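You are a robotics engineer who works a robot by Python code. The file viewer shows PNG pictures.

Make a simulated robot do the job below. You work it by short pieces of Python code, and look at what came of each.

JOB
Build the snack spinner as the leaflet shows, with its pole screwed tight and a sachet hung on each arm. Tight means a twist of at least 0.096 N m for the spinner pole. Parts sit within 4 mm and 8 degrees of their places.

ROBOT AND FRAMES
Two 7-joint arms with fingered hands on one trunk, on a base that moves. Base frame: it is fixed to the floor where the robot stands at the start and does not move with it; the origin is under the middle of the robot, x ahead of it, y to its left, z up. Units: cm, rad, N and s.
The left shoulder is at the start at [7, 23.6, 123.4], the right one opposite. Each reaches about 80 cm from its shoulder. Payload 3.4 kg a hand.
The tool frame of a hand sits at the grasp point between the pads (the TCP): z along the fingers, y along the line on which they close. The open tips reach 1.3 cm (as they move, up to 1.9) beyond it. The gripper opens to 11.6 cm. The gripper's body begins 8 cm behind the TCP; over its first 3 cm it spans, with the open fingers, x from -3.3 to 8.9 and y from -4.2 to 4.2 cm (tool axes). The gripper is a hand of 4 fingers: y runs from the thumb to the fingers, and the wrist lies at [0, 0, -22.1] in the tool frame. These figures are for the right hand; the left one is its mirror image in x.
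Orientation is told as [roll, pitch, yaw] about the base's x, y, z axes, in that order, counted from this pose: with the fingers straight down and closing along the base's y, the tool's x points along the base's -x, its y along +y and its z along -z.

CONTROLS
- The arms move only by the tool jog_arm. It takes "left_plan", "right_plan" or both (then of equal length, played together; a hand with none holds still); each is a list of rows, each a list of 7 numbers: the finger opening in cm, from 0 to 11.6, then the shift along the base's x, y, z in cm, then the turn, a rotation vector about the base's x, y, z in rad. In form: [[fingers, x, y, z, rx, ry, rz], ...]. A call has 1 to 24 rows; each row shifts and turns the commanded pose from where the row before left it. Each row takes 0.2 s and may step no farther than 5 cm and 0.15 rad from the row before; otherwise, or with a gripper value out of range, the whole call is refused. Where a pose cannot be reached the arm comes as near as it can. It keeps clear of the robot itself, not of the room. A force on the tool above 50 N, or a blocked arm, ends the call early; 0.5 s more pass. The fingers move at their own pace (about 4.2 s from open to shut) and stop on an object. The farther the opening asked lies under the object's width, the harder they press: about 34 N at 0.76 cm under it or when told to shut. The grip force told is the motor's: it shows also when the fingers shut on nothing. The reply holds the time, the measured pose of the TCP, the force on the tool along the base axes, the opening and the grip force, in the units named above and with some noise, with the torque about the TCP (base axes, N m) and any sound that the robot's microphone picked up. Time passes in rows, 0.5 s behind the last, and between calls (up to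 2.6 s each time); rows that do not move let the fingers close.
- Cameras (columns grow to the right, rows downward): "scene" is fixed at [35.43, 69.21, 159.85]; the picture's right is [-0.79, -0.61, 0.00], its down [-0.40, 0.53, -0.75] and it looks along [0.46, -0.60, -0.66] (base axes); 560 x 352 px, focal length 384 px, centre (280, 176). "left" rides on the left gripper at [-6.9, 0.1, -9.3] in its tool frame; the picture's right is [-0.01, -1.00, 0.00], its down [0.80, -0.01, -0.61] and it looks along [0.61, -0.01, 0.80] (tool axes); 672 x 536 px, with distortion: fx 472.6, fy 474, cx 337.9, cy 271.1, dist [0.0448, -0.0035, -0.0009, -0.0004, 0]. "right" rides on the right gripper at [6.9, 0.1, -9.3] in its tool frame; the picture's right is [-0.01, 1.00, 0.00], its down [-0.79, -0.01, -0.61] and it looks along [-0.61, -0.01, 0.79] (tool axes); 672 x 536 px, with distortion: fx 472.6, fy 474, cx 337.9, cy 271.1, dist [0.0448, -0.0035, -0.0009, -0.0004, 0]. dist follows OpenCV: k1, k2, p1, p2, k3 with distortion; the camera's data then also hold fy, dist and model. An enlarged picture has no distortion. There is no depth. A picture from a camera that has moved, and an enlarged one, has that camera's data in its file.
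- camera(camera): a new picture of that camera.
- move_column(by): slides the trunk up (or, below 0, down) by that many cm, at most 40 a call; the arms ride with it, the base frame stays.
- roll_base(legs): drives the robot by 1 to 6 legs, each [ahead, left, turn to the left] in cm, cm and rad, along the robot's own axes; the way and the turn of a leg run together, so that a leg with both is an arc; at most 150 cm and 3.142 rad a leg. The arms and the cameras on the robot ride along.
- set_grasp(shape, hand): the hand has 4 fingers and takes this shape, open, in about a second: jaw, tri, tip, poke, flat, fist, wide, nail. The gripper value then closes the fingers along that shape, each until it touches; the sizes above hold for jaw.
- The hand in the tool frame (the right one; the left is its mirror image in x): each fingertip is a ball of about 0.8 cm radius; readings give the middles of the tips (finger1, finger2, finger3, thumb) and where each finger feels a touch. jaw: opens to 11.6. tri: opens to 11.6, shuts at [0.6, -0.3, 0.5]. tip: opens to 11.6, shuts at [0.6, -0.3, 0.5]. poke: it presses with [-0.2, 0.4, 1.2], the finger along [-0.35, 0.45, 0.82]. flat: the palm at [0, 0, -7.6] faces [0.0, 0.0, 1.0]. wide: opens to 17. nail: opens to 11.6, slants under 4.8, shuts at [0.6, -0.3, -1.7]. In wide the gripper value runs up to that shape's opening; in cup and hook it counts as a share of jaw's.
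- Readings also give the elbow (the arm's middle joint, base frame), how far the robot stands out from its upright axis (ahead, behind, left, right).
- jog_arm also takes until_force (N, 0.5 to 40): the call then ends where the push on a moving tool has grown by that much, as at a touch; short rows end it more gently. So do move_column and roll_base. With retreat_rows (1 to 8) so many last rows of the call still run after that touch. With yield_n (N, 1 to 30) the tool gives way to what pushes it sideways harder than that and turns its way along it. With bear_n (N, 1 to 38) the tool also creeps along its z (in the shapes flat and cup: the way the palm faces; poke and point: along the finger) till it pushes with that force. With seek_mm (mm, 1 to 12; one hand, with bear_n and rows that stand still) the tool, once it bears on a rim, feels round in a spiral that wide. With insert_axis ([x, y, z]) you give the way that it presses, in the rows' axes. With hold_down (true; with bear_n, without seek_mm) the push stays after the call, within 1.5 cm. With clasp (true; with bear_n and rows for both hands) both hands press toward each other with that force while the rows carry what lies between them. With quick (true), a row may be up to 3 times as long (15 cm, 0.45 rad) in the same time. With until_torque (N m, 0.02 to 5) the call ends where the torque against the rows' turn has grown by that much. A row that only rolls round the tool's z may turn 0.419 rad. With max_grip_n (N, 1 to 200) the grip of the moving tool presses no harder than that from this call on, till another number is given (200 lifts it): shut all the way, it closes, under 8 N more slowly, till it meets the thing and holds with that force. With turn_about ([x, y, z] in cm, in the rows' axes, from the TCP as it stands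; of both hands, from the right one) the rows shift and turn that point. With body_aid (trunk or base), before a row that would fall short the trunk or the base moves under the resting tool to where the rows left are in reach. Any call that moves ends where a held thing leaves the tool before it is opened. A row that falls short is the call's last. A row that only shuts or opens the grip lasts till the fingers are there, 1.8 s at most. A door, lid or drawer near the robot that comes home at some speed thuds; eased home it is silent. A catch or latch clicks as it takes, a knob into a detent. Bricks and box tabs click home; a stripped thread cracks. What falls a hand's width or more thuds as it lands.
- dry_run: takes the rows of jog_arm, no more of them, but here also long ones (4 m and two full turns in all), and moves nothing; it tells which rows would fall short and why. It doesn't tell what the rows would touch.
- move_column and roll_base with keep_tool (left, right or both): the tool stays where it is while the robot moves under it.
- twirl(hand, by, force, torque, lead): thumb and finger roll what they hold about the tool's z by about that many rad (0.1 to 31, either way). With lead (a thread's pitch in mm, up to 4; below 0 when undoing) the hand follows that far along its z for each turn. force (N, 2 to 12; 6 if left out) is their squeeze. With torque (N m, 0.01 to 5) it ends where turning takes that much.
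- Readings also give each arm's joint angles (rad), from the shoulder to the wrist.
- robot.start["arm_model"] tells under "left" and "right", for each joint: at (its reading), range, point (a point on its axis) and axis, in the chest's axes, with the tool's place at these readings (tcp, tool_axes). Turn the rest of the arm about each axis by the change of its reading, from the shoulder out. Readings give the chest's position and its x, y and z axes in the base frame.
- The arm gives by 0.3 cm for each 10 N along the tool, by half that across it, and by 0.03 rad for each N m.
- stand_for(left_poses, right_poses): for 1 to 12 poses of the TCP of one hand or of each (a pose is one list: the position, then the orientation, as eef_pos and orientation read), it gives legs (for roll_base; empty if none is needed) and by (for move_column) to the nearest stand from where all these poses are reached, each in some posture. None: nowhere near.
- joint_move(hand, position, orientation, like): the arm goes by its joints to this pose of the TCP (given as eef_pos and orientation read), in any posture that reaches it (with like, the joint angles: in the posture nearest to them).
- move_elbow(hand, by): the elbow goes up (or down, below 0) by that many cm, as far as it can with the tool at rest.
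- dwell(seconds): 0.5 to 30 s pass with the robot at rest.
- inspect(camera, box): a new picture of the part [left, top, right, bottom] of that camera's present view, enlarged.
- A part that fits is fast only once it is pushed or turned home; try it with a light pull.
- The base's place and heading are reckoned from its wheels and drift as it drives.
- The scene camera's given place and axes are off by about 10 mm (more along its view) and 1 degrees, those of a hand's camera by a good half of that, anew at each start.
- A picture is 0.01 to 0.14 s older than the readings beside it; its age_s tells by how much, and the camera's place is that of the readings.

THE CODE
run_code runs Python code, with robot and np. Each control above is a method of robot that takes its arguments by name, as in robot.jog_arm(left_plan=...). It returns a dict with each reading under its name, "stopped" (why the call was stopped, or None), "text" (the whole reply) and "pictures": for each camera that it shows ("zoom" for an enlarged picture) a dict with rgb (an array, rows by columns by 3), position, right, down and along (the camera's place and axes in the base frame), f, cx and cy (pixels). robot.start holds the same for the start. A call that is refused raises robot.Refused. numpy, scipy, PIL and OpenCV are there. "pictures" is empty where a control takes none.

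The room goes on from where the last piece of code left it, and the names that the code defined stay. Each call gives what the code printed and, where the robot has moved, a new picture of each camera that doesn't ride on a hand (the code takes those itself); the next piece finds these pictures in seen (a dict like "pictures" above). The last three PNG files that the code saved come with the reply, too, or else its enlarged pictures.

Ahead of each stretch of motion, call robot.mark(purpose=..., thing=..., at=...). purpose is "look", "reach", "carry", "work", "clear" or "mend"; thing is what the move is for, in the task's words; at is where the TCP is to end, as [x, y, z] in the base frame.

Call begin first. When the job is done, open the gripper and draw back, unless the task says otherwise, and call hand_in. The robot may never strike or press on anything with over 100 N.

Request:
begin()

```text
The code runs in /workdir/runs/start0.
clock: 0.0
left_eef_pos: [44.0, 26.87, 111.09]
left_orientation: [0.001, 0.003, -0.001]
left_contact_force: [-0.8, -0.1, 0.3]
left_wrist_torque: [0.03, -0.01, -0.03]
left_gripper_width: 11.59
left_gripper_force: 0.1
left_shape: jaw
left_fingertips: [[-1.96, 6.64, 0.47], [1.84, 6.58, 0.52], [1.91, -6.56, 0.44], [-1.92, -6.66, 0.51]]
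left_joint angles: [1.288, 1.007, -0.915, 1.909, 1.56, -2.011, 2.421]
left_elbow: [23.63, 45.57, 120.35]
right_eef_pos: [54.21, -17.42, 116.04]
right_orientation: [0.001, 0.001, -0.002]
right_contact_force: [0.1, 0.5, 1.0]
right_wrist_torque: [0.0, 0.02, -0.03]
right_gripper_width: 11.61
right_gripper_force: 0.1
right_shape: jaw
right_fingertips: [[1.9, 6.63, 0.48], [-1.93, 6.56, 0.54], [-1.85, -6.56, 0.52], [1.9, -6.67, 0.48]]
right_joint angles: [1.611, 0.508, -1.138, 1.295, -1.669, 2.012, 2.344]
right_elbow: [32.42, -35.0, 125.76]
trunk travel left (down, up): [-74.0, 20.0]
robot x, y, heading: [0.32, -0.58, -0.001]
stands out: [59.3, 26.3, 53.1, 42.2]
chest position: [0.47, 0.04, 123.3]
chest axes: [[1.0, 0.0, -0.0031], [0.0, 1.0, -0.0005], [0.0031, 0.0005, 1.0]]
at 0 s; pictures: scene
```

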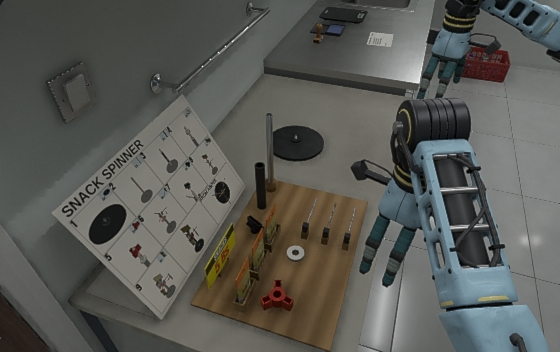

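```python
from PIL import Image
import json
def save(p,name):
    Image.fromarray(np.asarray(p['rgb']).astype(np.uint8)).save(name)
print({k:v for k,v in robot.start.items() if k not in ('pictures','text')})
r=robot.inspect(camera='scene',box=[40,85,260,325])
z=r['pictures']['zoom']; print({k:v for k,v in z.items() if k!='rgb'}, z['rgb'].shape)
save(z,'a.png')
r=robot.inspect(camera='scene',box=[190,100,380,350])
save(r['pictures']['zoom'],'b.png')
r=robot.camera(camera='left')
print(r['pictures'].keys())
save(r['pictures']['left'],'c.png')
print({k:v for k,v in r['pictures']['left'].items() if k!='rgb'})
```

```text
{'stopped': None, 'clock': 0.0, 'left_eef_pos': [44.0, 26.87, 111.09], 'left_orientation': [0.001, 0.003, -0.001], 'left_contact_force': [-0.8, -0.1, 0.3], 'left_wrist_torque': [0.03, -0.01, -0.03], 'left_gripper_width': 11.59, 'left_gripper_force': 0.1, 'left_shape': 'jaw', 'left_fingertips': [[-1.96, 6.64, 0.47], [1.84, 6.58, 0.52], [1.91, -6.56, 0.44], [-1.92, -6.66, 0.51]], 'left_joint angles': [1.288, 1.007, -0.915, 1.909, 1.56, -2.011, 2.421], 'left_elbow': [23.63, 45.57, 120.35], 'right_eef_pos': [54.21, -17.42, 116.04], 'right_orientation': [0.001, 0.001, -0.002], 'right_contact_force': [0.1, 0.5, 1.0], 'right_wrist_torque': [0.0, 0.02, -0.03], 'right_gripper_width': 11.61, 'right_gripper_force': 0.1, 'right_shape': 'jaw', 'right_fingertips': [[1.9, 6.63, 0.48], [-1.93, 6.56, 0.54], [-1.85, -6.56, 0.52], [1.9, -6.67, 0.48]], 'right_joint angles': [1.611, 0.508, -1.138, 1.295, -1.669, 2.012, 2.344], 'right_elbow': [32.42, -35.0, 125.76], 'trunk travel left (down, up)': [-74.0, 20.0], 'robot x, y, heading': [0.32, -0.58, -0.001], 'stands out': [59.3, 26.3, 53.1, 42.2], 'chest position': [0.47, 0.04, 123.3], 'chest axes': [[1.0, 0.0, -0.0031], [0.0, 1.0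, -0.0005], [0.0031, 0.0005, 1.0]], 'arm_model': {'left': {'at': [1.28875, 1.00723, -0.9142, 1.90922, 1.56102, -2.01027, 2.42147], 'range': [[-1.15192, 2.96706], [-0.40143, 2.56563], [-2.56563, 2.56563], [0.03491, 2.51327], [-2.86234, 2.86234], [-2.00713, 2.00713], [-3.00197, 3.00197]], 'point': [[6.62, 16.86, 0.04], [6.62, 23.55, 0.04], [10.83, 30.49, -1.16], [22.99, 45.46, -2.82], [30.94, 40.74, 1.33], [43.22, 26.7, 10.16], [43.25, 26.71, 4.66]], 'axis': [[0.0, -1.0, -0.0005], [0.2754, -0.0005, 0.9613], [-0.5136, -0.8454, 0.1467], [0.278, -0.3257, -0.9037], [-0.5953, 0.68, -0.4282], [-0.7512, -0.6601, -0.0039], [-0.0049, -0.0004, 1.0]], 'slides': [False, False, False, False, False, False, False], 'tcp': [43.33, 26.71, -11.98], 'tool_axes': [[-1.0, -0.0008, -0.0049], [-0.0008, 1.0, 0.0004], [0.0049, 0.0004, -1.0]]}, 'right': {'at': [1.61007, 0.50824, -1.13865, 1.29538, -1.66819, 2.01167, 2.34398], 'range': [[-1.15192, 2.96706], [-0.40143, 2.56563], [-2.56563, 2.56563], [0.03491, 2.51327], [-2.86234, 2.86234], [-2.00713, 2.00713], [-3.00197, 3.00197]], 'point': [[6.62, -16.98, 0.02], [6.62, -23.67, 0.02], [13.78, -27.66, 0.32], [31.71, -34.71, 2.28], [40.05, -30.54, 6.22], [53.36, -17.52, 15.12], [53.4, -17.52, 9.62]], 'axis': [[0.0, -1.0, -0.0005], [0.0424, 0.0005, -0.9991], [0.8728, -0.4867, 0.0368], [-0.2421, -0.3663, 0.8985], [0.6452, 0.6309, 0.431], [-0.6977, 0.7164, -0.0041], [0.0063, 0.0004, -1.0]], 'slides': [False, False, False, False, False, False, False], 'tcp': [53.5, -17.51, -7.02], 'tool_axes': [[-1.0, 0.0009, -0.0063], [0.0009, 1.0, 0.0004], [0.0063, 0.0004, -1.0]]}}}
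{'position': array([ 35.43,  69.21, 159.85]), 'right': array([-0.7944, -0.6073,  0.    ]), 'down': array([-0.4017,  0.5254, -0.7501]), 'along': array([ 0.4556, -0.5959, -0.6613]), 'f': 562.6, 'cx': 410.7, 'cy': 133.5, 'age_s': 0.042} (352, 560, 3)
dict_keys(['left'])
{'position': array([ 50.99,  26.89, 120.52]), 'right': array([ 9.9e-03, -1.0e+00,  6.0e-04]), 'down': array([-0.7945, -0.0075,  0.6073]), 'along': array([-0.6072, -0.0065, -0.7945]), 'f': 472.6, 'cx': 337.9, 'cy': 271.1, 'fy': 474.0, 'dist': array([ 0.0448, -0.0035, -0.0009, -0.0004,  0.    ]), 'model': 'radial', 'age_s': 0.043}
at 0 s; pictures: a.png, b.png, c.png
```

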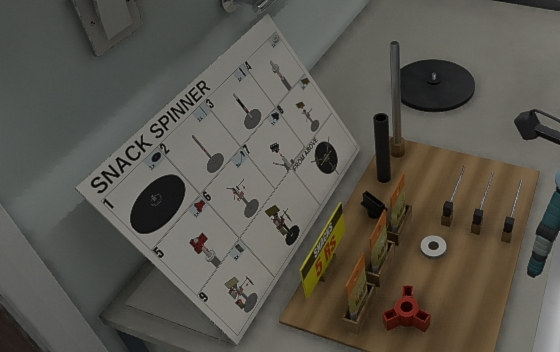

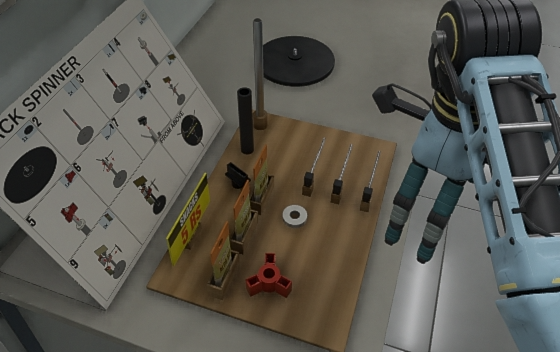

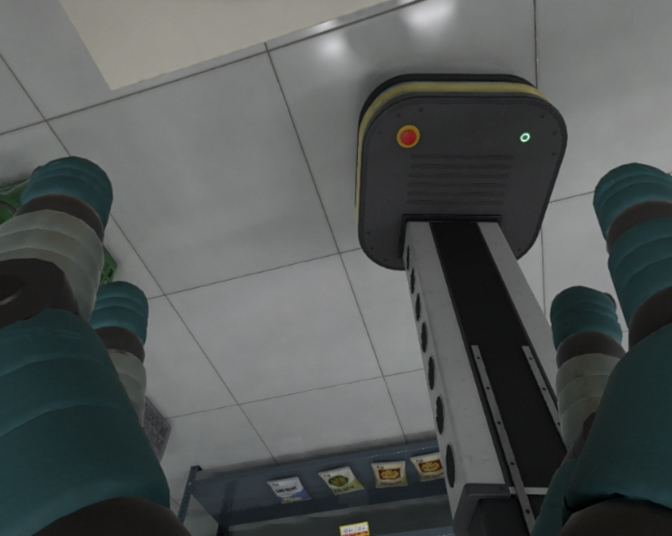

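```python
import cv2
def cam(p): return {k:v for k,v in p.items() if k!='rgb'}
S=robot.start['pictures']['scene']
def mosaic(camera,box,scale=6,n=1):
    W,H=(560,352) if camera=='scene' else (672,536)
    l,t,r_,b=box
    w,h=W/scale,H/scale
    out=np.zeros((int((b-t)*scale),int((r_-l)*scale),3));wt=np.zeros(out.shape[:2])
    xs=np.arange(l,r_,w*0.9); ys=np.arange(t,b,h*0.9)
    base=robot.camera(camera=camera)['pictures'][camera]
    for y in ys:
        for x in xs:
          x=min(x,W-w); y=min(y,H-h)
          for k in range(n):
            z=robot.inspect(camera=camera,box=[x,y,x+w,y+h])['pictures']['zoom']
            s=scale*base['f']/z['f']
            # out = scale*(u-l) ; u = cx+(uz-zcx)*f/zf
            M=np.array([[s,0,scale*(base['cx']-l)-s*z['cx']],[0,s,scale*(base['cy']-t)-s*z['cy']]])
            out+=cv2.warpAffine(z['rgb'].astype(np.float32),M,out.shape[1::-1],flags=cv2.INTER_LINEAR)
            wt+=cv2.warpAffine(np.ones(z['rgb'].shape[:2],np.float32),M,out.shape[1::-1],flags=cv2.INTER_LINEAR)
    out/=np.maximum(wt,1e-3)[...,None]
    d=cam(base); d.pop('dist',None); d['f']=base['f']*scale; d['fy']=d['f']; d['cx']=scale*(base['cx']-l); d['cy']=scale*(base['cy']-t); d['rgb']=np.clip(out,0,255).astype(np.uint8)
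    return d
z=robot.inspect(camera='scene',box=[100,100,193.3,158.7])['pictures']['zoom']; print(cam(z))
ML=mosaic('scene',[45,88,255,325])
save(ML,'a.png')
src=(np.array([[53,212],[183,95],[246,187],[162,319]],float)-[45,88])*6
Hh=cv2.getPerspectiveTransform(src.astype(np.float32),np.float32([[0,0],[1600,0],[1600,1130],[0,1130]]))
im=cv2.warpPerspective(ML['rgb'],Hh,(1600,1130),flags=cv2.INTER_CUBIC)
Image.fromarray(np.clip(im*1.6,0,255).astype(np.uint8)).save('b.png')
```

```text
{'position': array([ 35.43,  69.21, 159.85]), 'right': array([-0.7944, -0.6073,  0.    ]), 'down': array([-0.4017,  0.5254, -0.7501]), 'along': array([ 0.4556, -0.5959, -0.6613]), 'f': 2300.2, 'cx': 1079.6, 'cy': 455.7, 'age_s': 0.042}
at 0 s; pictures: a.png, b.png
```

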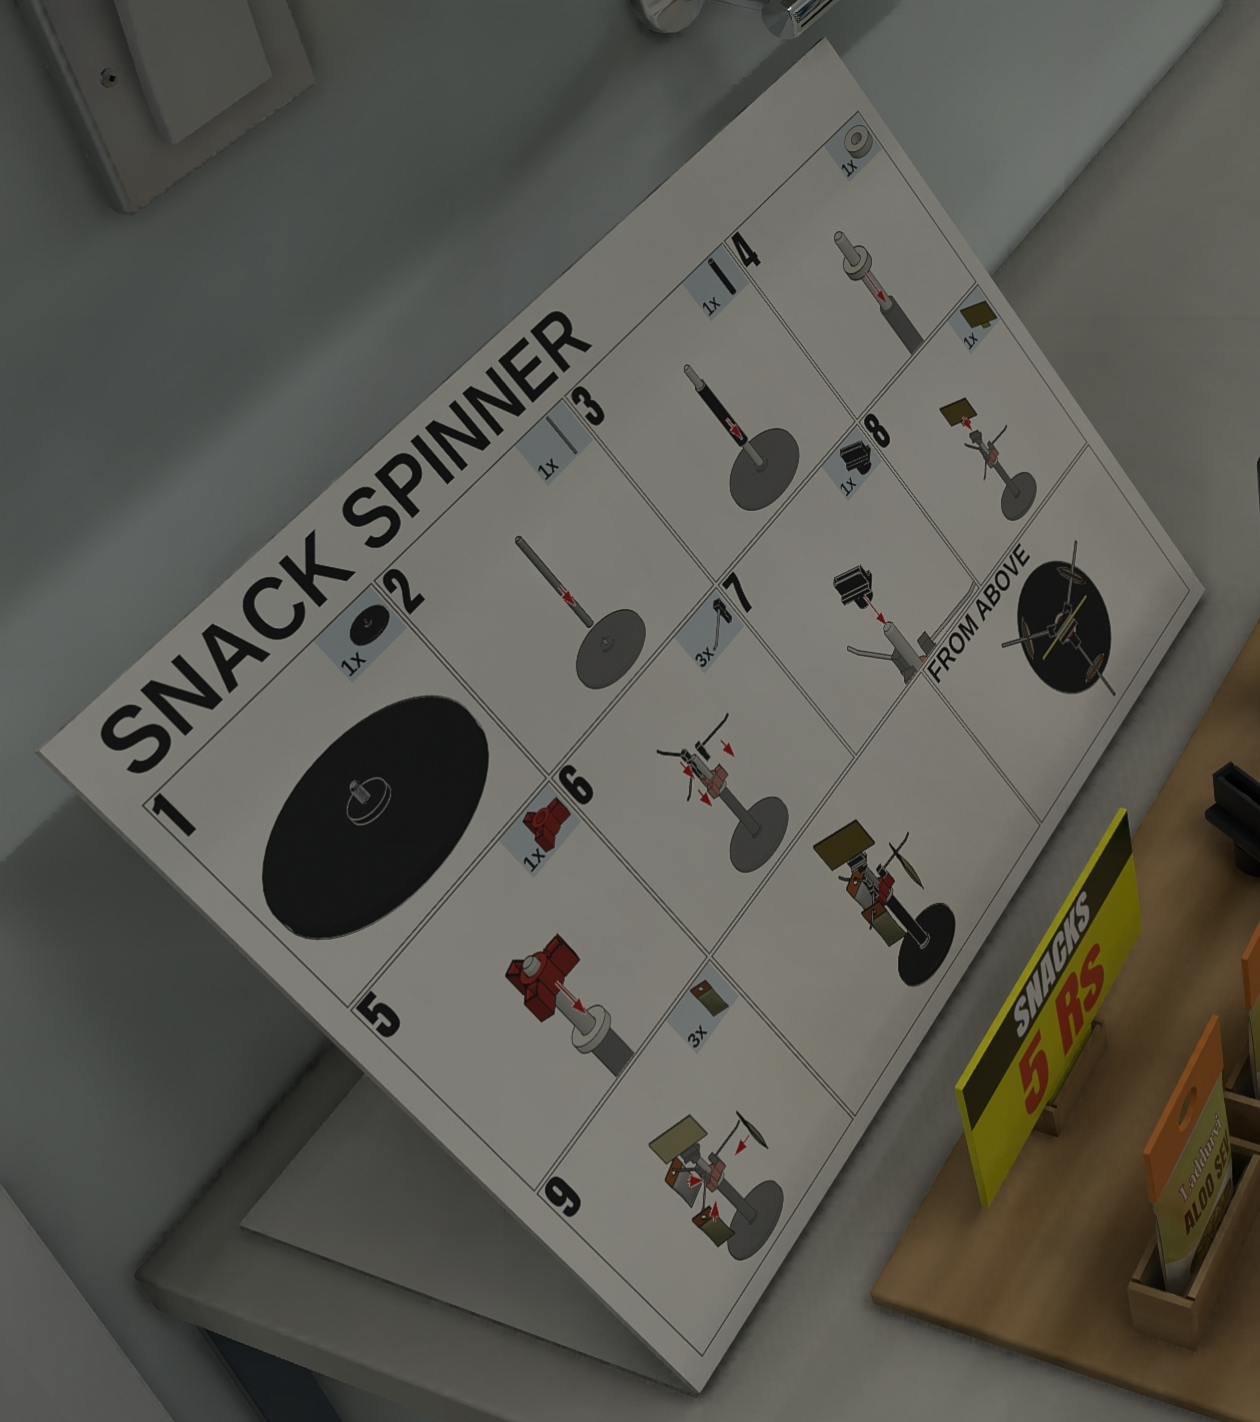

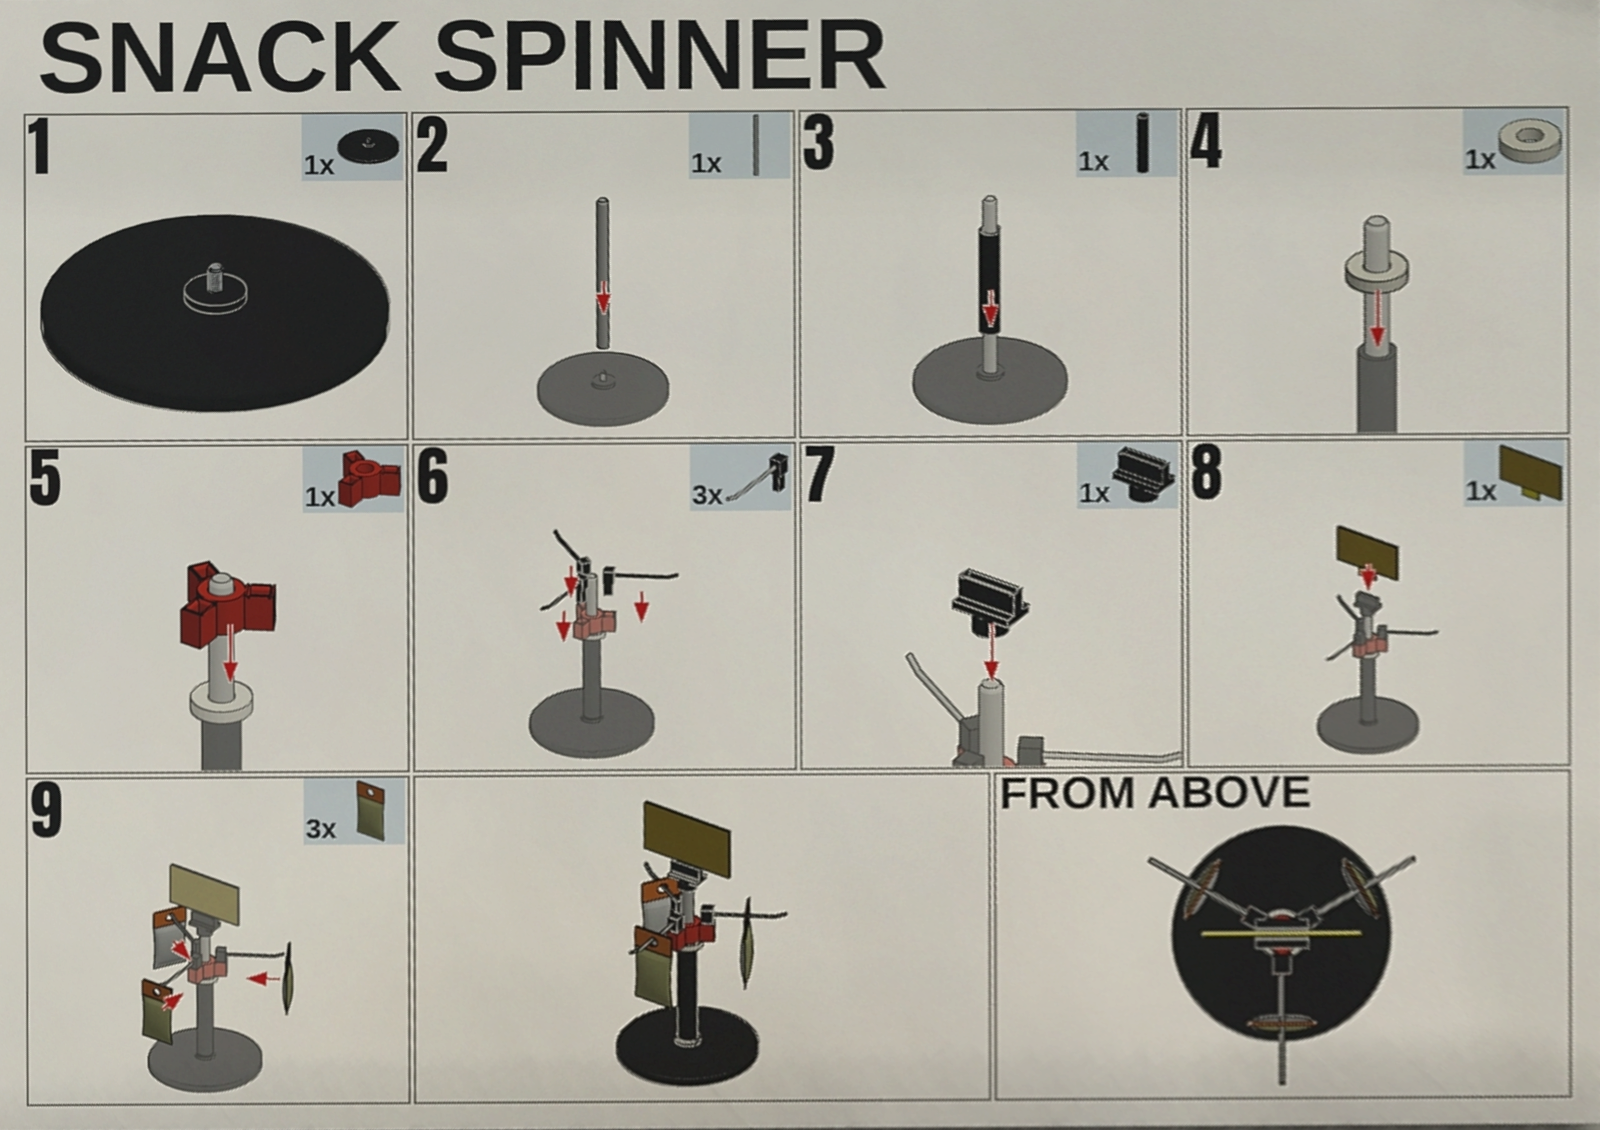

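```python
LEAF=im
def bright(p,name,g=1.6):
    Image.fromarray(np.clip(255*(p['rgb']/255.*g)**0.85,0,255).astype(np.uint8)).save(name)
MT=mosaic('scene',[190,170,380,352]); bright(MT,'a.png')
MB=mosaic('scene',[235,100,345,215]); bright(MB,'b.png')
p=robot.camera(camera='right')['pictures']['right']; save(p,'c.png'); R0=p
```

```text
at 0 s; pictures: a.png, b.png, c.png
```

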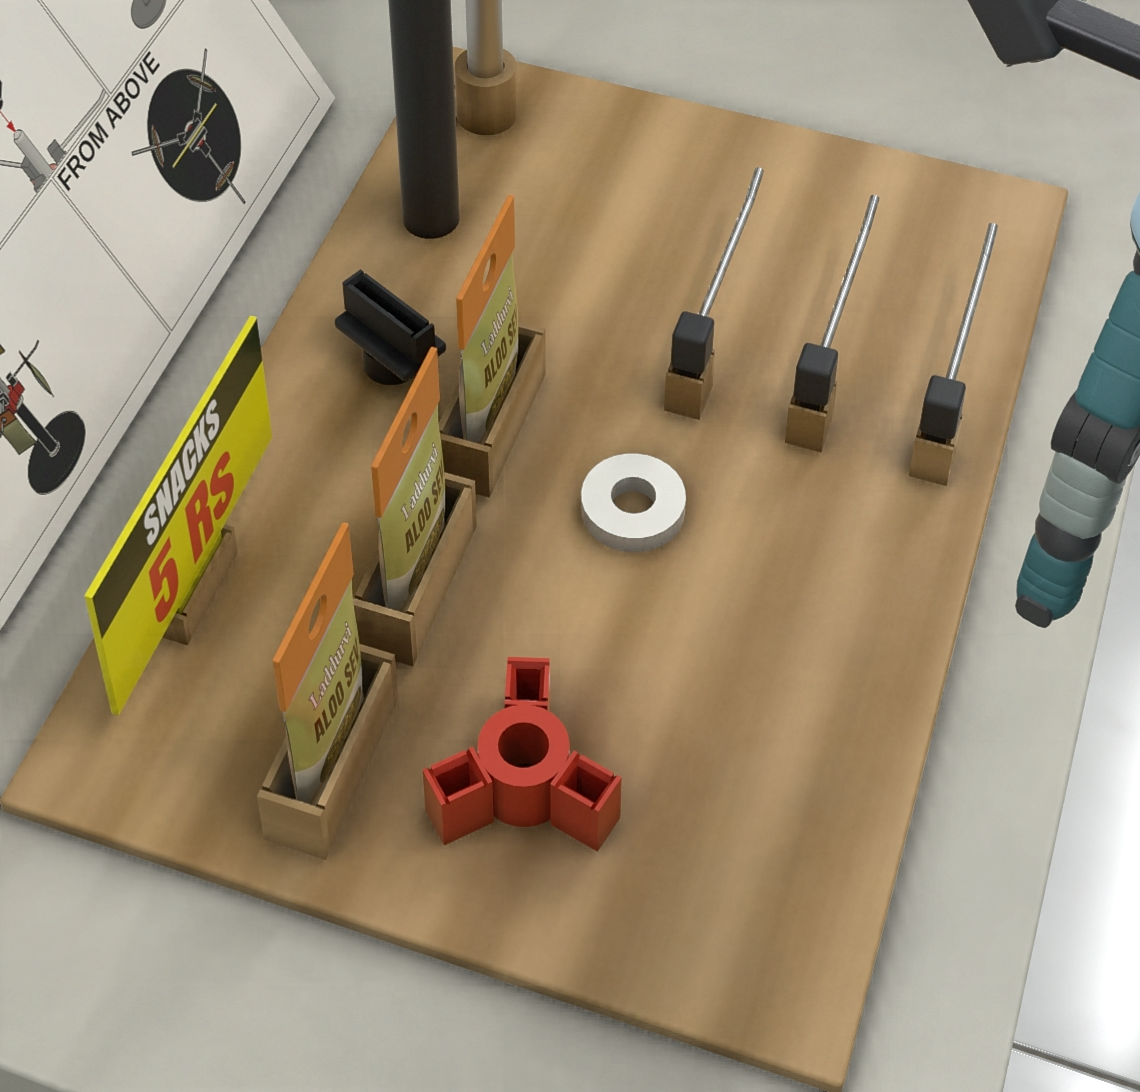

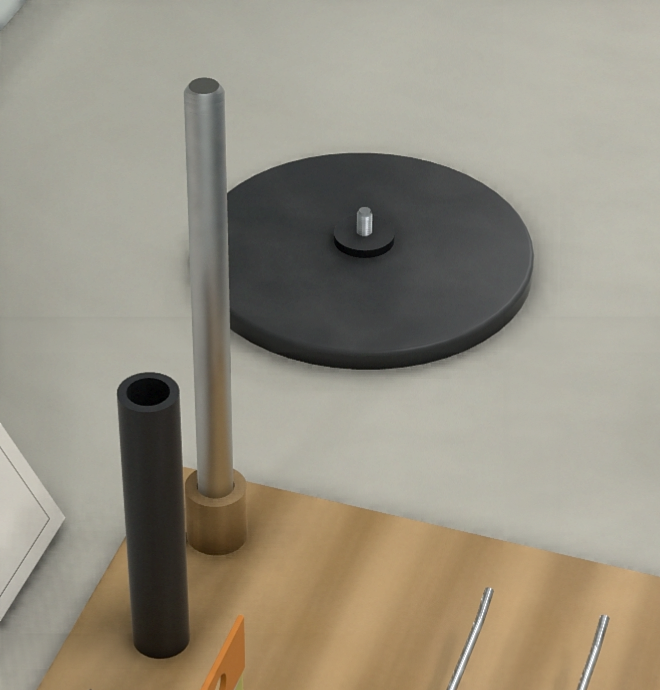

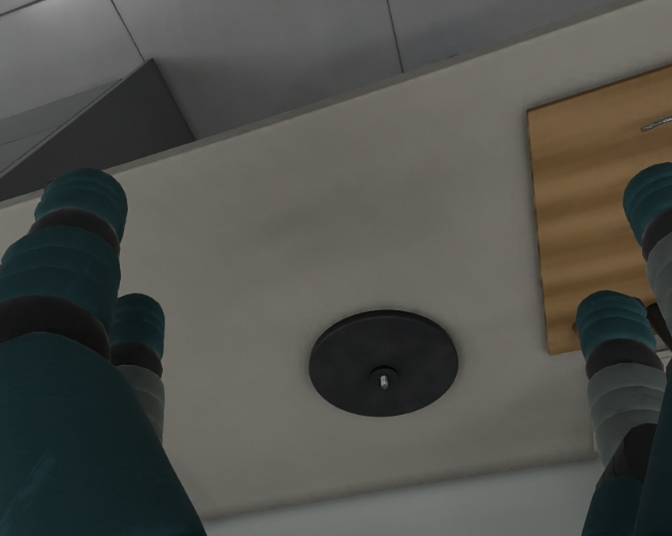

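```python
from scipy.spatial.transform import Rotation as Rot
from scipy.optimize import least_squares
np.set_printoptions(precision=3,suppress=True,linewidth=160)
def axes(p):
    M=np.array([p['right'],p['down'],p['along']],float).T
    U,_,Vt=np.linalg.svd(M); return U@Vt
def ray(p,u,v):
    fx=p['f'];fy=p.get('fy',fx)
    if p.get('dist') is not None:
        K=np.array([[fx,0,p['cx']],[0,fy,p['cy']],[0,0,1]])
        x,y=cv2.undistortPoints(np.array([[[u,v]]],float),K,np.array(p['dist']))[0,0]
    else: x,y=(u-p['cx'])/fx,(v-p['cy'])/fy
    d=axes(p)@np.array([x,y,1]); return np.array(p['position'],float),d/np.linalg.norm(d)
def proj(p,X):
    X=np.atleast_2d(X).astype(float); c=(X-p['position'])@axes(p)
    fx=p['f'];fy=p.get('fy',fx)
    K=np.array([[fx,0,p['cx']],[0,fy,p['cy']],[0,0,1]])
    d=p.get('dist'); d=np.zeros(5) if d is None else np.array(d)
    return cv2.projectPoints(c,np.zeros(3),np.zeros(3),K,d)[0][:,0,:]
def onz(p,u,v,z):
    o,d=ray(p,u,v); return o+d*(z-o[2])/d[2]
def tri(obs):
    A=np.zeros((3,3));b=np.zeros(3);rs=[]
    for p,u,v in obs:
        o,d=ray(p,u,v);P=np.eye(3)-np.outer(d,d);A+=P;b+=P@o;rs.append((o,P))
    X=np.linalg.solve(A,b); return X,[round(float(np.linalg.norm(P@(X-o))),3) for o,P in rs]
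print(cam(R0))
print('stud',tri([(MB,364,210),(R0,385,387)]))
print('tray near corner',tri([(MT,1067,189),(R0,527,111)]))
print('tray far corner',tri([(MT,453,47),(R0,549,355)]))
MR0=mosaic('right',[280,80,672,440],scale=3); bright(MR0,'a.png')
```

```text
{'position': array([ 47.32, -17.26, 125.36]), 'right': array([ 0.011,  1.   , -0.001]), 'down': array([ 0.795, -0.008,  0.606]), 'along': array([ 0.606, -0.007, -0.795]), 'f': 472.6, 'cx': 337.9, 'cy': 271.1, 'fy': 474.0, 'dist': array([ 0.045, -0.004, -0.001, -0.   ,  0.   ]), 'model': 'radial', 'age_s': 0.042}
stud (array([ 91.506, -12.294,  89.785]), [0.092, 0.092])
tray near corner (array([60.596, -2.282, 87.2  ]), [0.06, 0.06])
tray far corner (array([88.544,  6.726, 87.22 ]), [0.232, 0.232])
at 0 s; pictures: a.png
```

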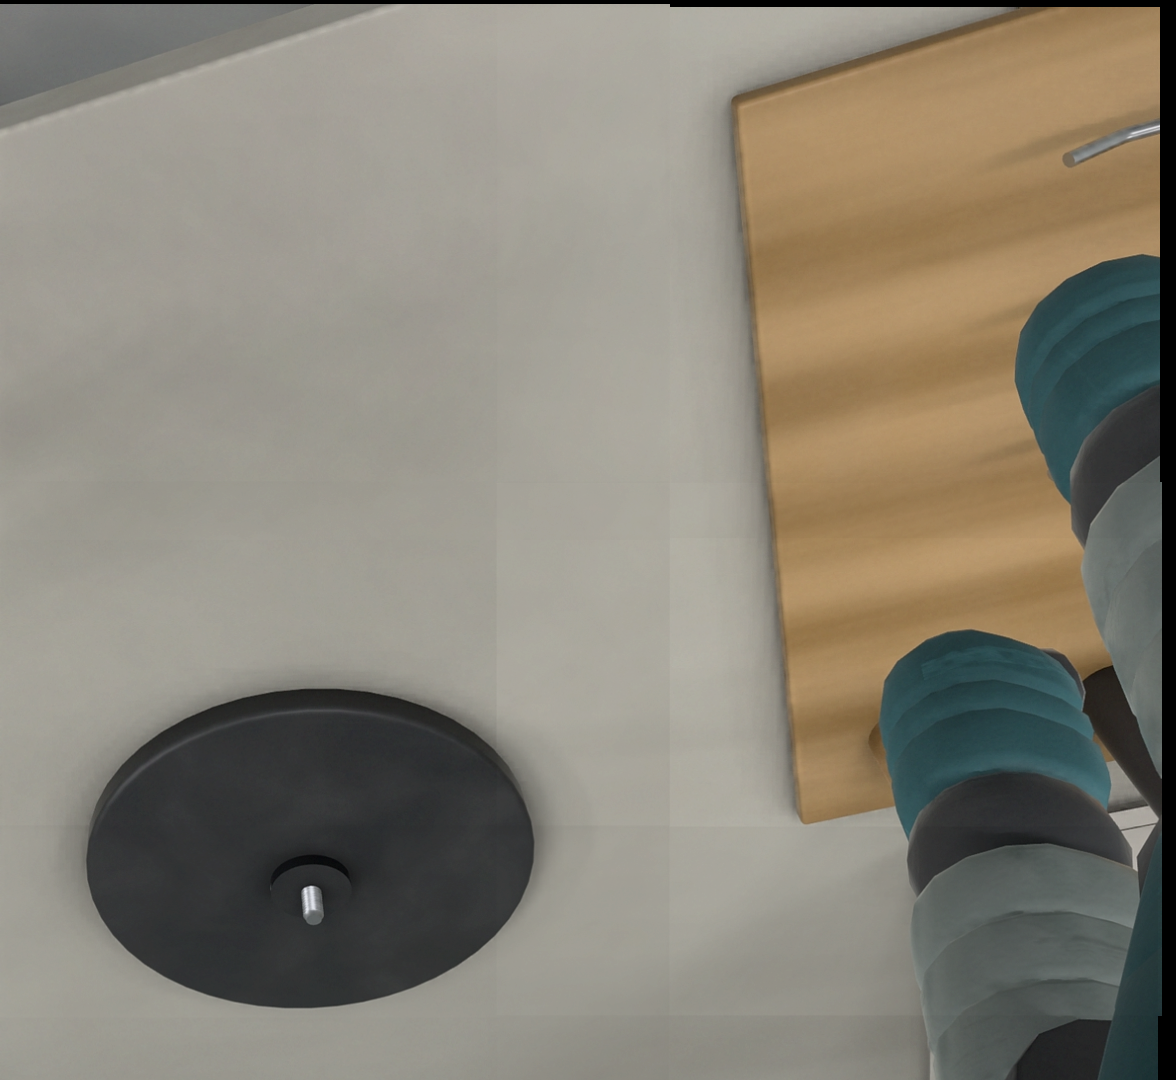

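```python
ZT=87.2
def height(p,base,u,v):
    o,d=ray(p,u,v)
    t=np.dot(base[:2]-o[:2],d[:2])/np.dot(d[:2],d[:2]); return o+t*d
def scale(p,X): return np.dot(X-p['position'],axes(p)[:,2])/p['f']
C=[onz(MT,*q,ZT) for q in [(1067,189),(453,47),(2,800),(843,1083)]]
print('corners',np.array(C))
for i in range(4):
    d=C[(i+1)%4]-C[i]; print(np.linalg.norm(d),np.degrees(np.arctan2(d[1],d[0])))
pb=onz(MB,218,535,ZT); print('pole holder',pb, 'top',height(MB,pb,203.5,86),'holder top',height(MB,pb,216,486),'dia',41*scale(MB,height(MB,pb,203.5,100)))
sb=onz(MB,161.5,638,ZT); st=height(MB,sb,148,392); print('sleeve',sb,st,61*scale(MB,st),43*scale(MB,st))
w=onz(MT,633,495,ZT+0.8); print('washer',w,105*scale(MT,w),45*scale(MT,w))
h=onz(MT,523,744,ZT+2.4); print('hub',h,91*scale(MT,h),51*scale(MT,h))
hb=onz(MT,598,849,ZT); print('hub h',hb,height(MT,hb,598,804))
for q in [(528,680),(457,775),(586,780)]: x=onz(MT,*q,ZT+2.4); print(x,np.linalg.norm(x-h),np.degrees(np.arctan2(*(x-h)[1::-1])))
for b,t in [((698,418),(701,382)),((822,450),(826,415)),((947,484),(954,448))]:
    x=onz(MT,*b,ZT); print('armholder corner',x,height(MT,x,*t))
for q,t in [((695,328),(758,171)),((818,360),(875,197)),((945,392),(993,226))]:
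    print('arm top',onz(MT,*q,ZT+4.2),onz(MT,*t,ZT+4.2))
cb=onz(MT,390,364,ZT); print('cap',cb,height(MT,cb,388,305))
print('base',scale(MB,np.array([91.5,-12.3,87.5]))*(533-364)*2, scale(MB,np.array([91.5,-12.3,89]))*16)
for q in [(324,856),(411,664),(488,496)]: print('sachet box corner',onz(MT,*q,ZT))
print('card holder',onz(MT,186,644,ZT))
print('table edge',onz(R0,200,140,86.4),onz(R0,640,2,86.4),onz(R0,210,520,86.4),onz(R0,590,462,86.4))
print('leaflet',onz(S,246,187,86.4),onz(S,162,319,86.4))
```

```text
corners [[60.659 -2.301 87.2  ]
 [88.279  6.883 87.2  ]
 [75.968 46.901 87.2  ]
 [47.624 37.553 87.2  ]]
29.1067262446622 18.393614987539003
41.86869452747399 107.09976744189515
29.84557078679058 -161.7461741791859
41.93134542780735 -71.8887410162185
pole holder [84.042  9.558 87.2  ] top [ 84.201   9.689 111.29 ] holder top [84.077  9.586 90.237] dia 1.60723602788399
sleeve [81.931 16.21  87.2  ] [ 82.006  16.276 101.227] 2.4258865394409335 1.7100511671468874
washer [65.854 23.52  88.   ] 4.042129449117707 1.732341192479017
hub [62.039 35.363 89.6  ] 3.113585921260391 1.7449767251019774
hub h [58.464 35.828 87.2  ] [58.503 35.855 90.093]
[63.437 33.268 89.6  ] 2.518658510999531 -56.27207694451545
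[63.093 37.649 89.6  ] 2.5177609388644746 65.23564184477473
[59.515 35.149 89.6  ] 2.5330121382550725 -175.15162164891504
armholder corner [66.343 18.325 87.2  ] [66.328 18.316 89.425]
armholder corner [61.524 16.673 87.2  ] [61.541 16.681 89.359]
armholder corner [56.749 15.124 87.2  ] [56.741 15.121 89.431]
arm top [67.2   17.621 91.4  ] [70.054  8.787 91.4  ]
arm top [62.481 16.077 91.4  ] [65.335  7.113 91.4  ]
arm top [57.766 14.482 91.4  ] [60.61   5.604 91.4  ]
cap [77.996 23.68  87.2  ] [77.942 23.629 90.795]
base 17.91079651226393 0.8409523504247222
sachet box corner [65.711 41.692 87.2  ]
sachet box corner [68.19  34.101 87.2  ]
sachet box corner [70.647 26.477 87.2  ]
card holder [75.299 38.467 87.2  ]
table edge [ 62.927 -29.177  86.4  ] [53.361  4.083 86.4  ] [129.588 -39.774  86.4  ] [112.373  18.825  86.4  ]
leaflet [90.77  12.522 86.4  ] [78.38  52.566 86.4  ]
at 0 s; pictures: none, as the robot has not moved
```

```python
MH=mosaic('scene',[340,90,480,300]); bright(MH,'a.png')
MH2=mosaic('scene',[405,0,520,110]); bright(MH2,'b.png')
def crop(im,box,s,g=1.6):
    l,t,r,b=box; return np.clip(cv2.resize(im[t:b,l:r],None,fx=s,fy=s,interpolation=cv2.INTER_CUBIC)*float(g),0,255).astype(np.uint8)
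Image.fromarray(np.vstack([np.hstack([crop(LEAF,(500,445,800,745),2.6),crop(LEAF,(885,445,1185,745),2.6)]),np.hstack([crop(LEAF,(550,790,850,1090),2.6),crop(LEAF,(1130,800,1430,1100),2.6)])])).save('c.png')
```

```text
at 0 s; pictures: a.png, b.png, c.png
```

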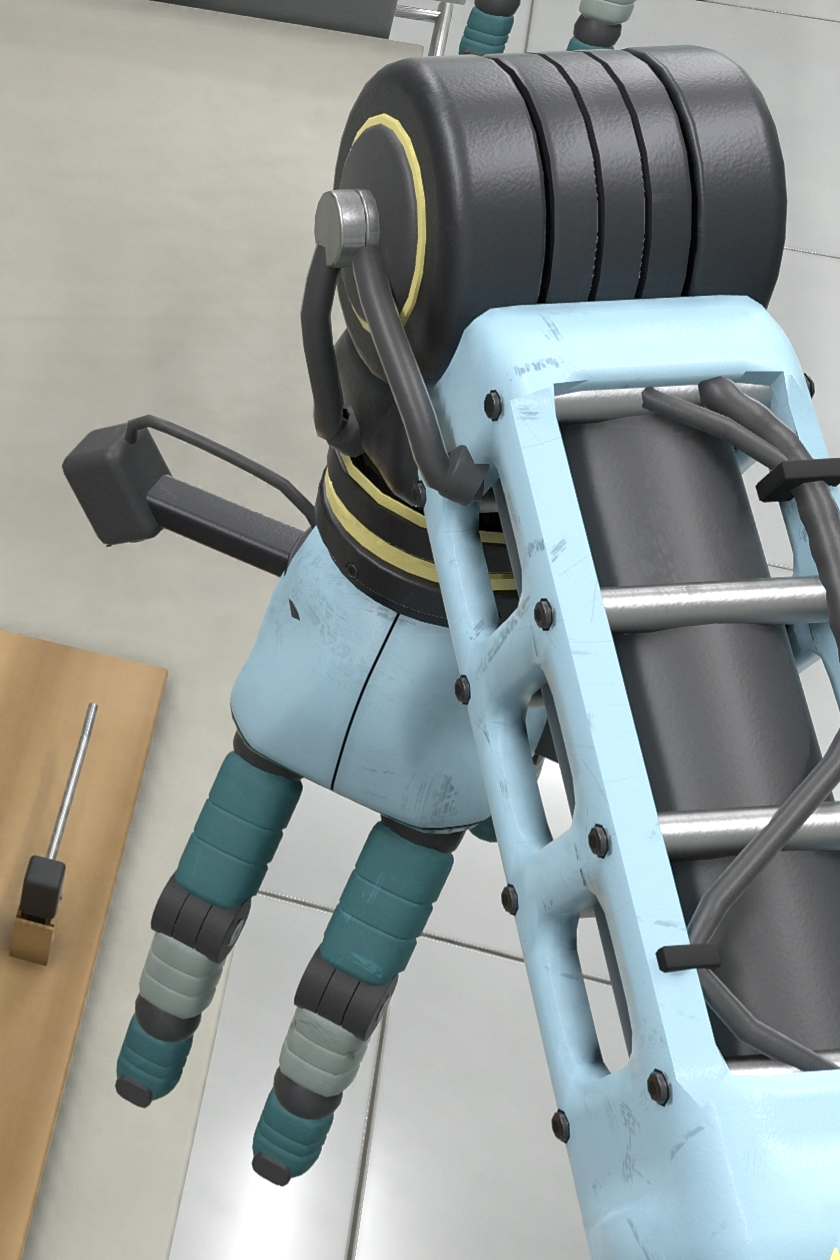

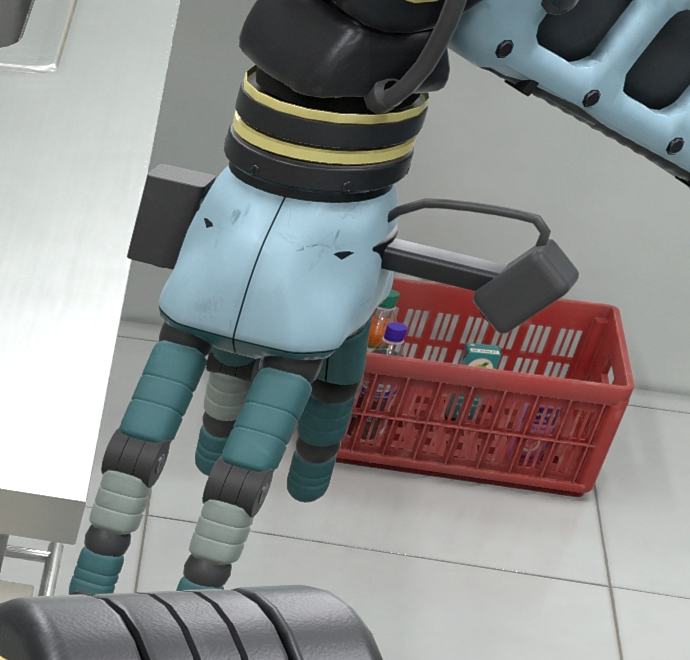

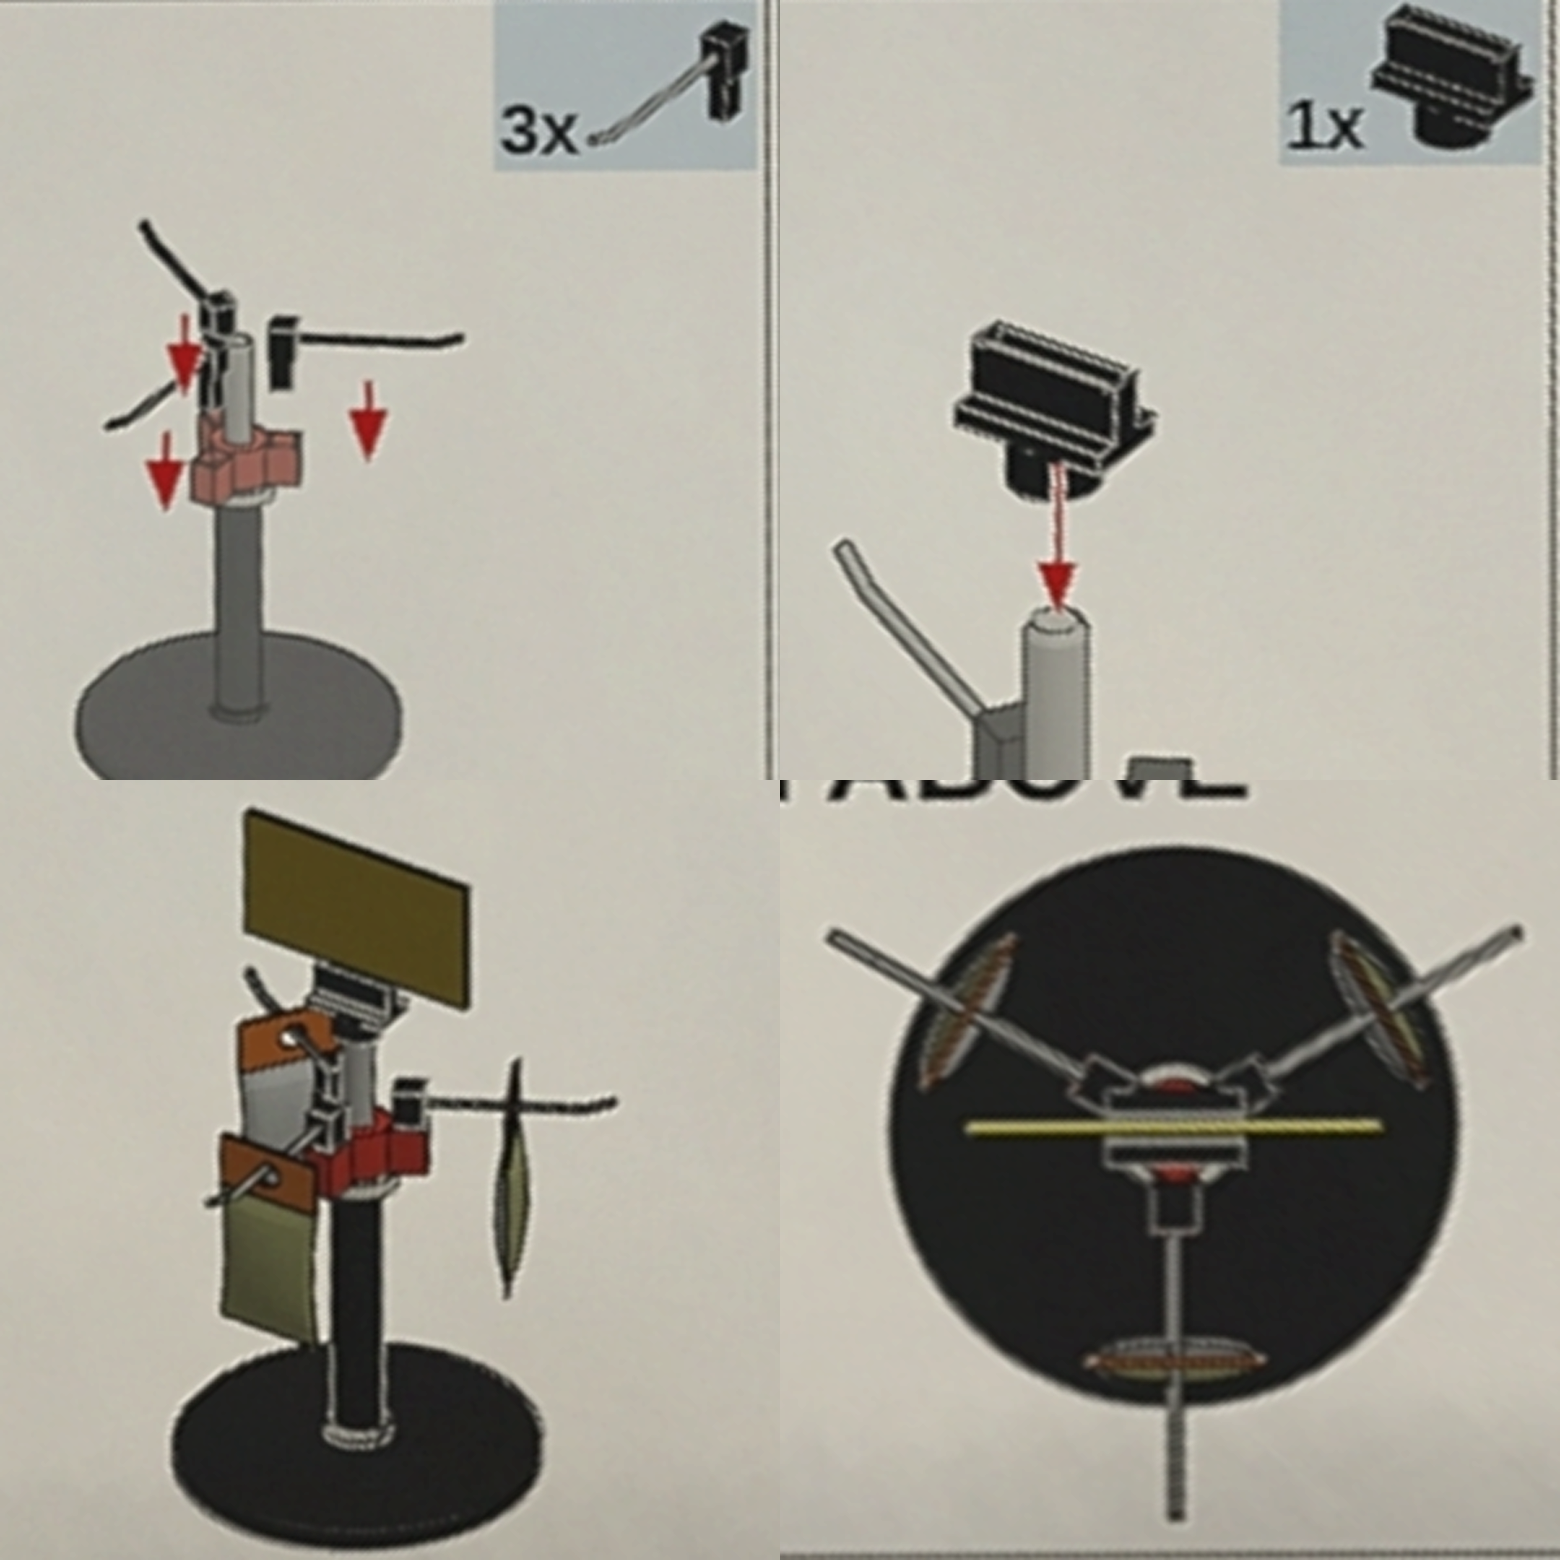

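```python
AM=robot.start['arm_model']
R00=np.diag([-1.,1,-1])
def rpy2R(o): return Rot.from_euler('xyz',o).as_matrix()@R00
def R2rpy(R): return Rot.from_matrix(R@R00).as_euler('xyz')
def rv(v): return Rot.from_rotvec(v).as_matrix()
def Rz(d): return rv([0,0,np.radians(d)])
def dirv(d): return np.array([np.cos(np.radians(d)),np.sin(np.radians(d)),0])
def rod(a,t):
    K=np.array([[0,-a[2],a[1]],[a[2],0,-a[0]],[-a[1],a[0],0]]); return np.eye(3)+np.sin(t)*K+(1-np.cos(t))*K@K
def fk(h,q):
    m=AM[h];R=np.eye(3);t=np.zeros(3);pts=[]
    for i in range(7):
        a=np.array(m['axis'][i]);a=a/np.linalg.norm(a);p=np.array(m['point'][i])
        pts.append(R@p+t)
        Ri=rod(a,q[i]-m['at'][i]); t=t+R@(p-Ri@p); R=R@Ri
    return R@np.array(m['tcp'])+t,R@np.array(m['tool_axes']).T,pts
def ik(h,P,R,chest,q0=None):
    m=AM[h];lo,hi=np.array(m['range']).T
    q0=np.clip(np.array(m['at']) if q0 is None else q0,lo+0.05,hi-0.05)
    def f(q):
        p,r,_=fk(h,q); return np.r_[p+chest-P,30*Rot.from_matrix(r@R.T).as_rotvec(),0.05*(q-q0)]
    s=least_squares(f,q0,bounds=(lo+0.03,hi-0.03)); return s.x,np.linalg.norm(s.fun[:6]),fk(h,s.x)[2][3]+chest
def RL(psi,tilt=0): # left hand: camera toward psi; tilt>0 leans the wrist toward the camera side
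    return Rz(psi)@rv([0,np.radians(tilt),0])@R00
print('floor seen',[onz(R0,*q,z)[:2].round(0).tolist() for z in (0,25) for q in [(200,135),(400,72),(640,0),(152,60)]])
print('basket',onz(S,487,80,0))
SP=np.array([91.5,-12.3,0])
poses={'pole':([84,9.6,109],-150,0),'poleS':([91.5,-12.3,113],-150,0),'sleeveH':([82,16.2,98],10,-90),'sleeveHS':([91.5,-12.3,125],-10,-90),'sleeveHS2':([91.5,-12.3,99],-10,-90),
'sleeveT':([91.5,-12.3,126],-150,0),
'washer':([65.9,23.5,88.6],-100,0),'hub':([62,35.4,89],-100,0),'arm1':([67.8,15.8,91],-72,0),'arm3':([58.4,12.7,91],-72,0),'cap':([78,23.7,91],-120,0),'card':([77,36.5,94],-72,0),'cardS':([91.5,-12.3,123],-90,0),
's1':([67.8,38.9,95],108,20),'s3':([72.8,23.7,95],-72,20),'h1':(SP+14*dirv(60)+[0,0,108],-30,20),'h2':(SP+14*dirv(-60)+[0,0,108],30,20),'h0':(SP+14*dirv(180)+[0,0,108],-90,0),'aS60':(SP+4*dirv(60)+[0,0,108],60,0),'aS-300':(SP+4*dirv(60)+[0,0,108],-300,0)}
for chest in ([47,-28,135],[45,-24,135]):
  print(chest)
  for k,(P,psi,t) in poses.items():
    q0=np.array(AM['left']['at']);q0[6]=np.clip(1.57+np.radians(psi+20),-2.9,2.9)
    q,e,el=ik('left',np.array(P),RL(psi,t),np.array(chest),q0); print(k,q.round(2),round(e,2),el.round(0))
```

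```text
floor seen [[96.0, -55.0], [80.0, -2.0], [66.0, 51.0], [77.0, -63.0], [86.0, -48.0], [74.0, -5.0], [63.0, 38.0], [71.0, -54.0]]
basket [  78.43  -286.912    0.   ]
[47, -28, 135]
pole [ 1.03  1.56 -1.16  2.1   1.5  -1.47 -0.5 ] 0.0 [ 57.  23. 135.]
poleS [ 1.15  0.72 -1.08  1.88  1.33 -1.85  0.  ] 0.0 [ 74.  12. 127.]
sleeveH [ 1.88  2.54 -2.54  2.06  0.59  0.34  1.86] 11.09 [ 34.  12. 126.]
sleeveHS [ 0.12  0.96 -0.74  2.48 -0.76 -0.95  2.97] 4.5 [ 58.  17. 118.]
sleeveHS2 [-0.46  0.35 -0.39  1.84  0.94  0.42  0.81] 0.0 [ 44.   4. 111.]
sleeveT [ 1.55  0.7  -1.15  1.78  1.65 -1.98  0.05] 0.0 [ 76.  11. 136.]
washer [ 0.77  1.8  -1.82  1.87  1.39 -0.53 -0.03] 0.0 [ 51.  23. 137.]
hub [ 1.06  1.81 -2.12  1.44  1.99 -0.59 -0.81] 0.0 [ 49.  23. 136.]
arm1 [ 0.79  1.81 -1.76  2.13  1.11 -0.69  0.84] 0.0 [ 51.  23. 137.]
arm3 [ 0.92  2.   -2.14  2.33  0.71 -0.61  1.03] 0.0 [ 45.  21. 139.]
cap [ 0.75  1.59 -1.48  1.66  1.51 -0.84 -0.43] 0.0 [ 55.  23. 134.]
card [ 0.76  1.57 -1.45  1.21  1.85 -0.94 -0.15] 0.0 [ 56.  23. 133.]
cardS [ 1.43  0.7  -1.09  1.82  1.56 -1.98  1.09] 0.0 [ 76.  11. 133.]
s1 [ 0.6   1.57 -1.62  0.8   2.69 -1.17  2.24] 0.0 [ 55.  23. 133.]
s3 [ 0.8   1.71 -1.53  2.02  1.02 -1.13  0.88] 0.0 [ 53.  23. 136.]
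h1 [ 1.25  0.58 -1.22  1.13  1.25 -1.96  1.55] 0.0 [ 77.   8. 128.]
h2 [ 1.24  0.14 -1.14  0.92  1.42 -1.78  2.83] 0.0 [ 80.  -3. 127.]
h0 [ 0.91  0.95 -1.12  2.43  1.25 -1.77  1.36] 0.0 [ 69.  16. 125.]
aS60 [ 0.49  0.35 -0.32  1.75  0.56 -1.98  2.97] 6.33 [ 68.   4. 113.]
aS-300 [ 1.09  0.8  -1.13  1.8   1.27 -1.72 -2.76] 0.0 [ 73.  13. 126.]
[45, -24, 135]
pole [ 1.    1.4  -1.09  2.09  1.45 -1.54 -0.38] 0.0 [ 58.  26. 132.]
poleS [ 1.2   0.57 -1.12  1.74  1.29 -1.86  0.02] 0.0 [ 75.  12. 127.]
sleeveH [ 1.86  2.54 -2.54  2.17  0.73  0.25  1.7 ] 13.01 [ 32.  16. 127.]
sleeveHS [ 0.59  0.93 -1.14  2.48 -0.61 -1.21  2.97] 1.94 [ 63.  20. 120.]
sleeveHS2 [-0.39  0.22 -0.42  1.77  0.93  0.38  0.71] 0.0 [ 44.   4. 109.]
sleeveT [ 1.56  0.54 -1.16  1.64  1.6  -1.98  0.06] 0.0 [ 76.  11. 136.]
washer [ 0.73  1.75 -1.75  1.96  1.22 -0.6   0.2 ] 0.0 [ 50.  27. 136.]
hub [ 0.92  1.82 -1.96  1.6   1.8  -0.55 -0.55] 0.0 [ 48.  27. 137.]
arm1 [ 0.74  1.72 -1.67  2.19  1.02 -0.78  1.01] 0.0 [ 51.  27. 136.]
arm3 [ 0.78  1.85 -2.    2.4   0.59 -0.7   1.29] 0.0 [ 47.  27. 138.]
cap [ 0.73  1.53 -1.42  1.73  1.41 -0.9  -0.27] 0.0 [ 55.  27. 132.]
card [ 0.78  1.58 -1.43  1.35  1.74 -0.95  0.04] 0.0 [ 54.  27. 133.]
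cardS [ 1.45  0.54 -1.11  1.68  1.51 -1.98  1.1 ] 0.0 [ 76.  11. 133.]
s1 [ 0.88  1.68 -1.78  1.1   2.52 -1.05  2.42] 0.0 [ 51.  27. 135.]
s3 [ 0.77  1.61 -1.46  2.06  1.   -1.24  0.98] 0.0 [ 53.  27. 134.]
h1 [ 1.3   0.41 -1.25  0.95  1.24 -1.94  1.54] 0.0 [ 77.   8. 129.]
h2 [ 1.34 -0.14 -1.15  0.47  1.38 -1.73  2.68] 0.0 [ 78.  -7. 130.]
h0 [ 0.94  0.76 -1.15  2.3   1.21 -1.83  1.4 ] 0.0 [ 70.  16. 123.]
aS60 [ 0.58  0.16 -0.35  1.59  0.39 -1.98  2.97] 6.11 [ 69.   3. 114.]
aS-300 [ 1.14  0.64 -1.17  1.67  1.24 -1.73 -2.73] 0.0 [ 73.  14. 126.]
at 0 s; pictures: none, as the robot has not moved
```

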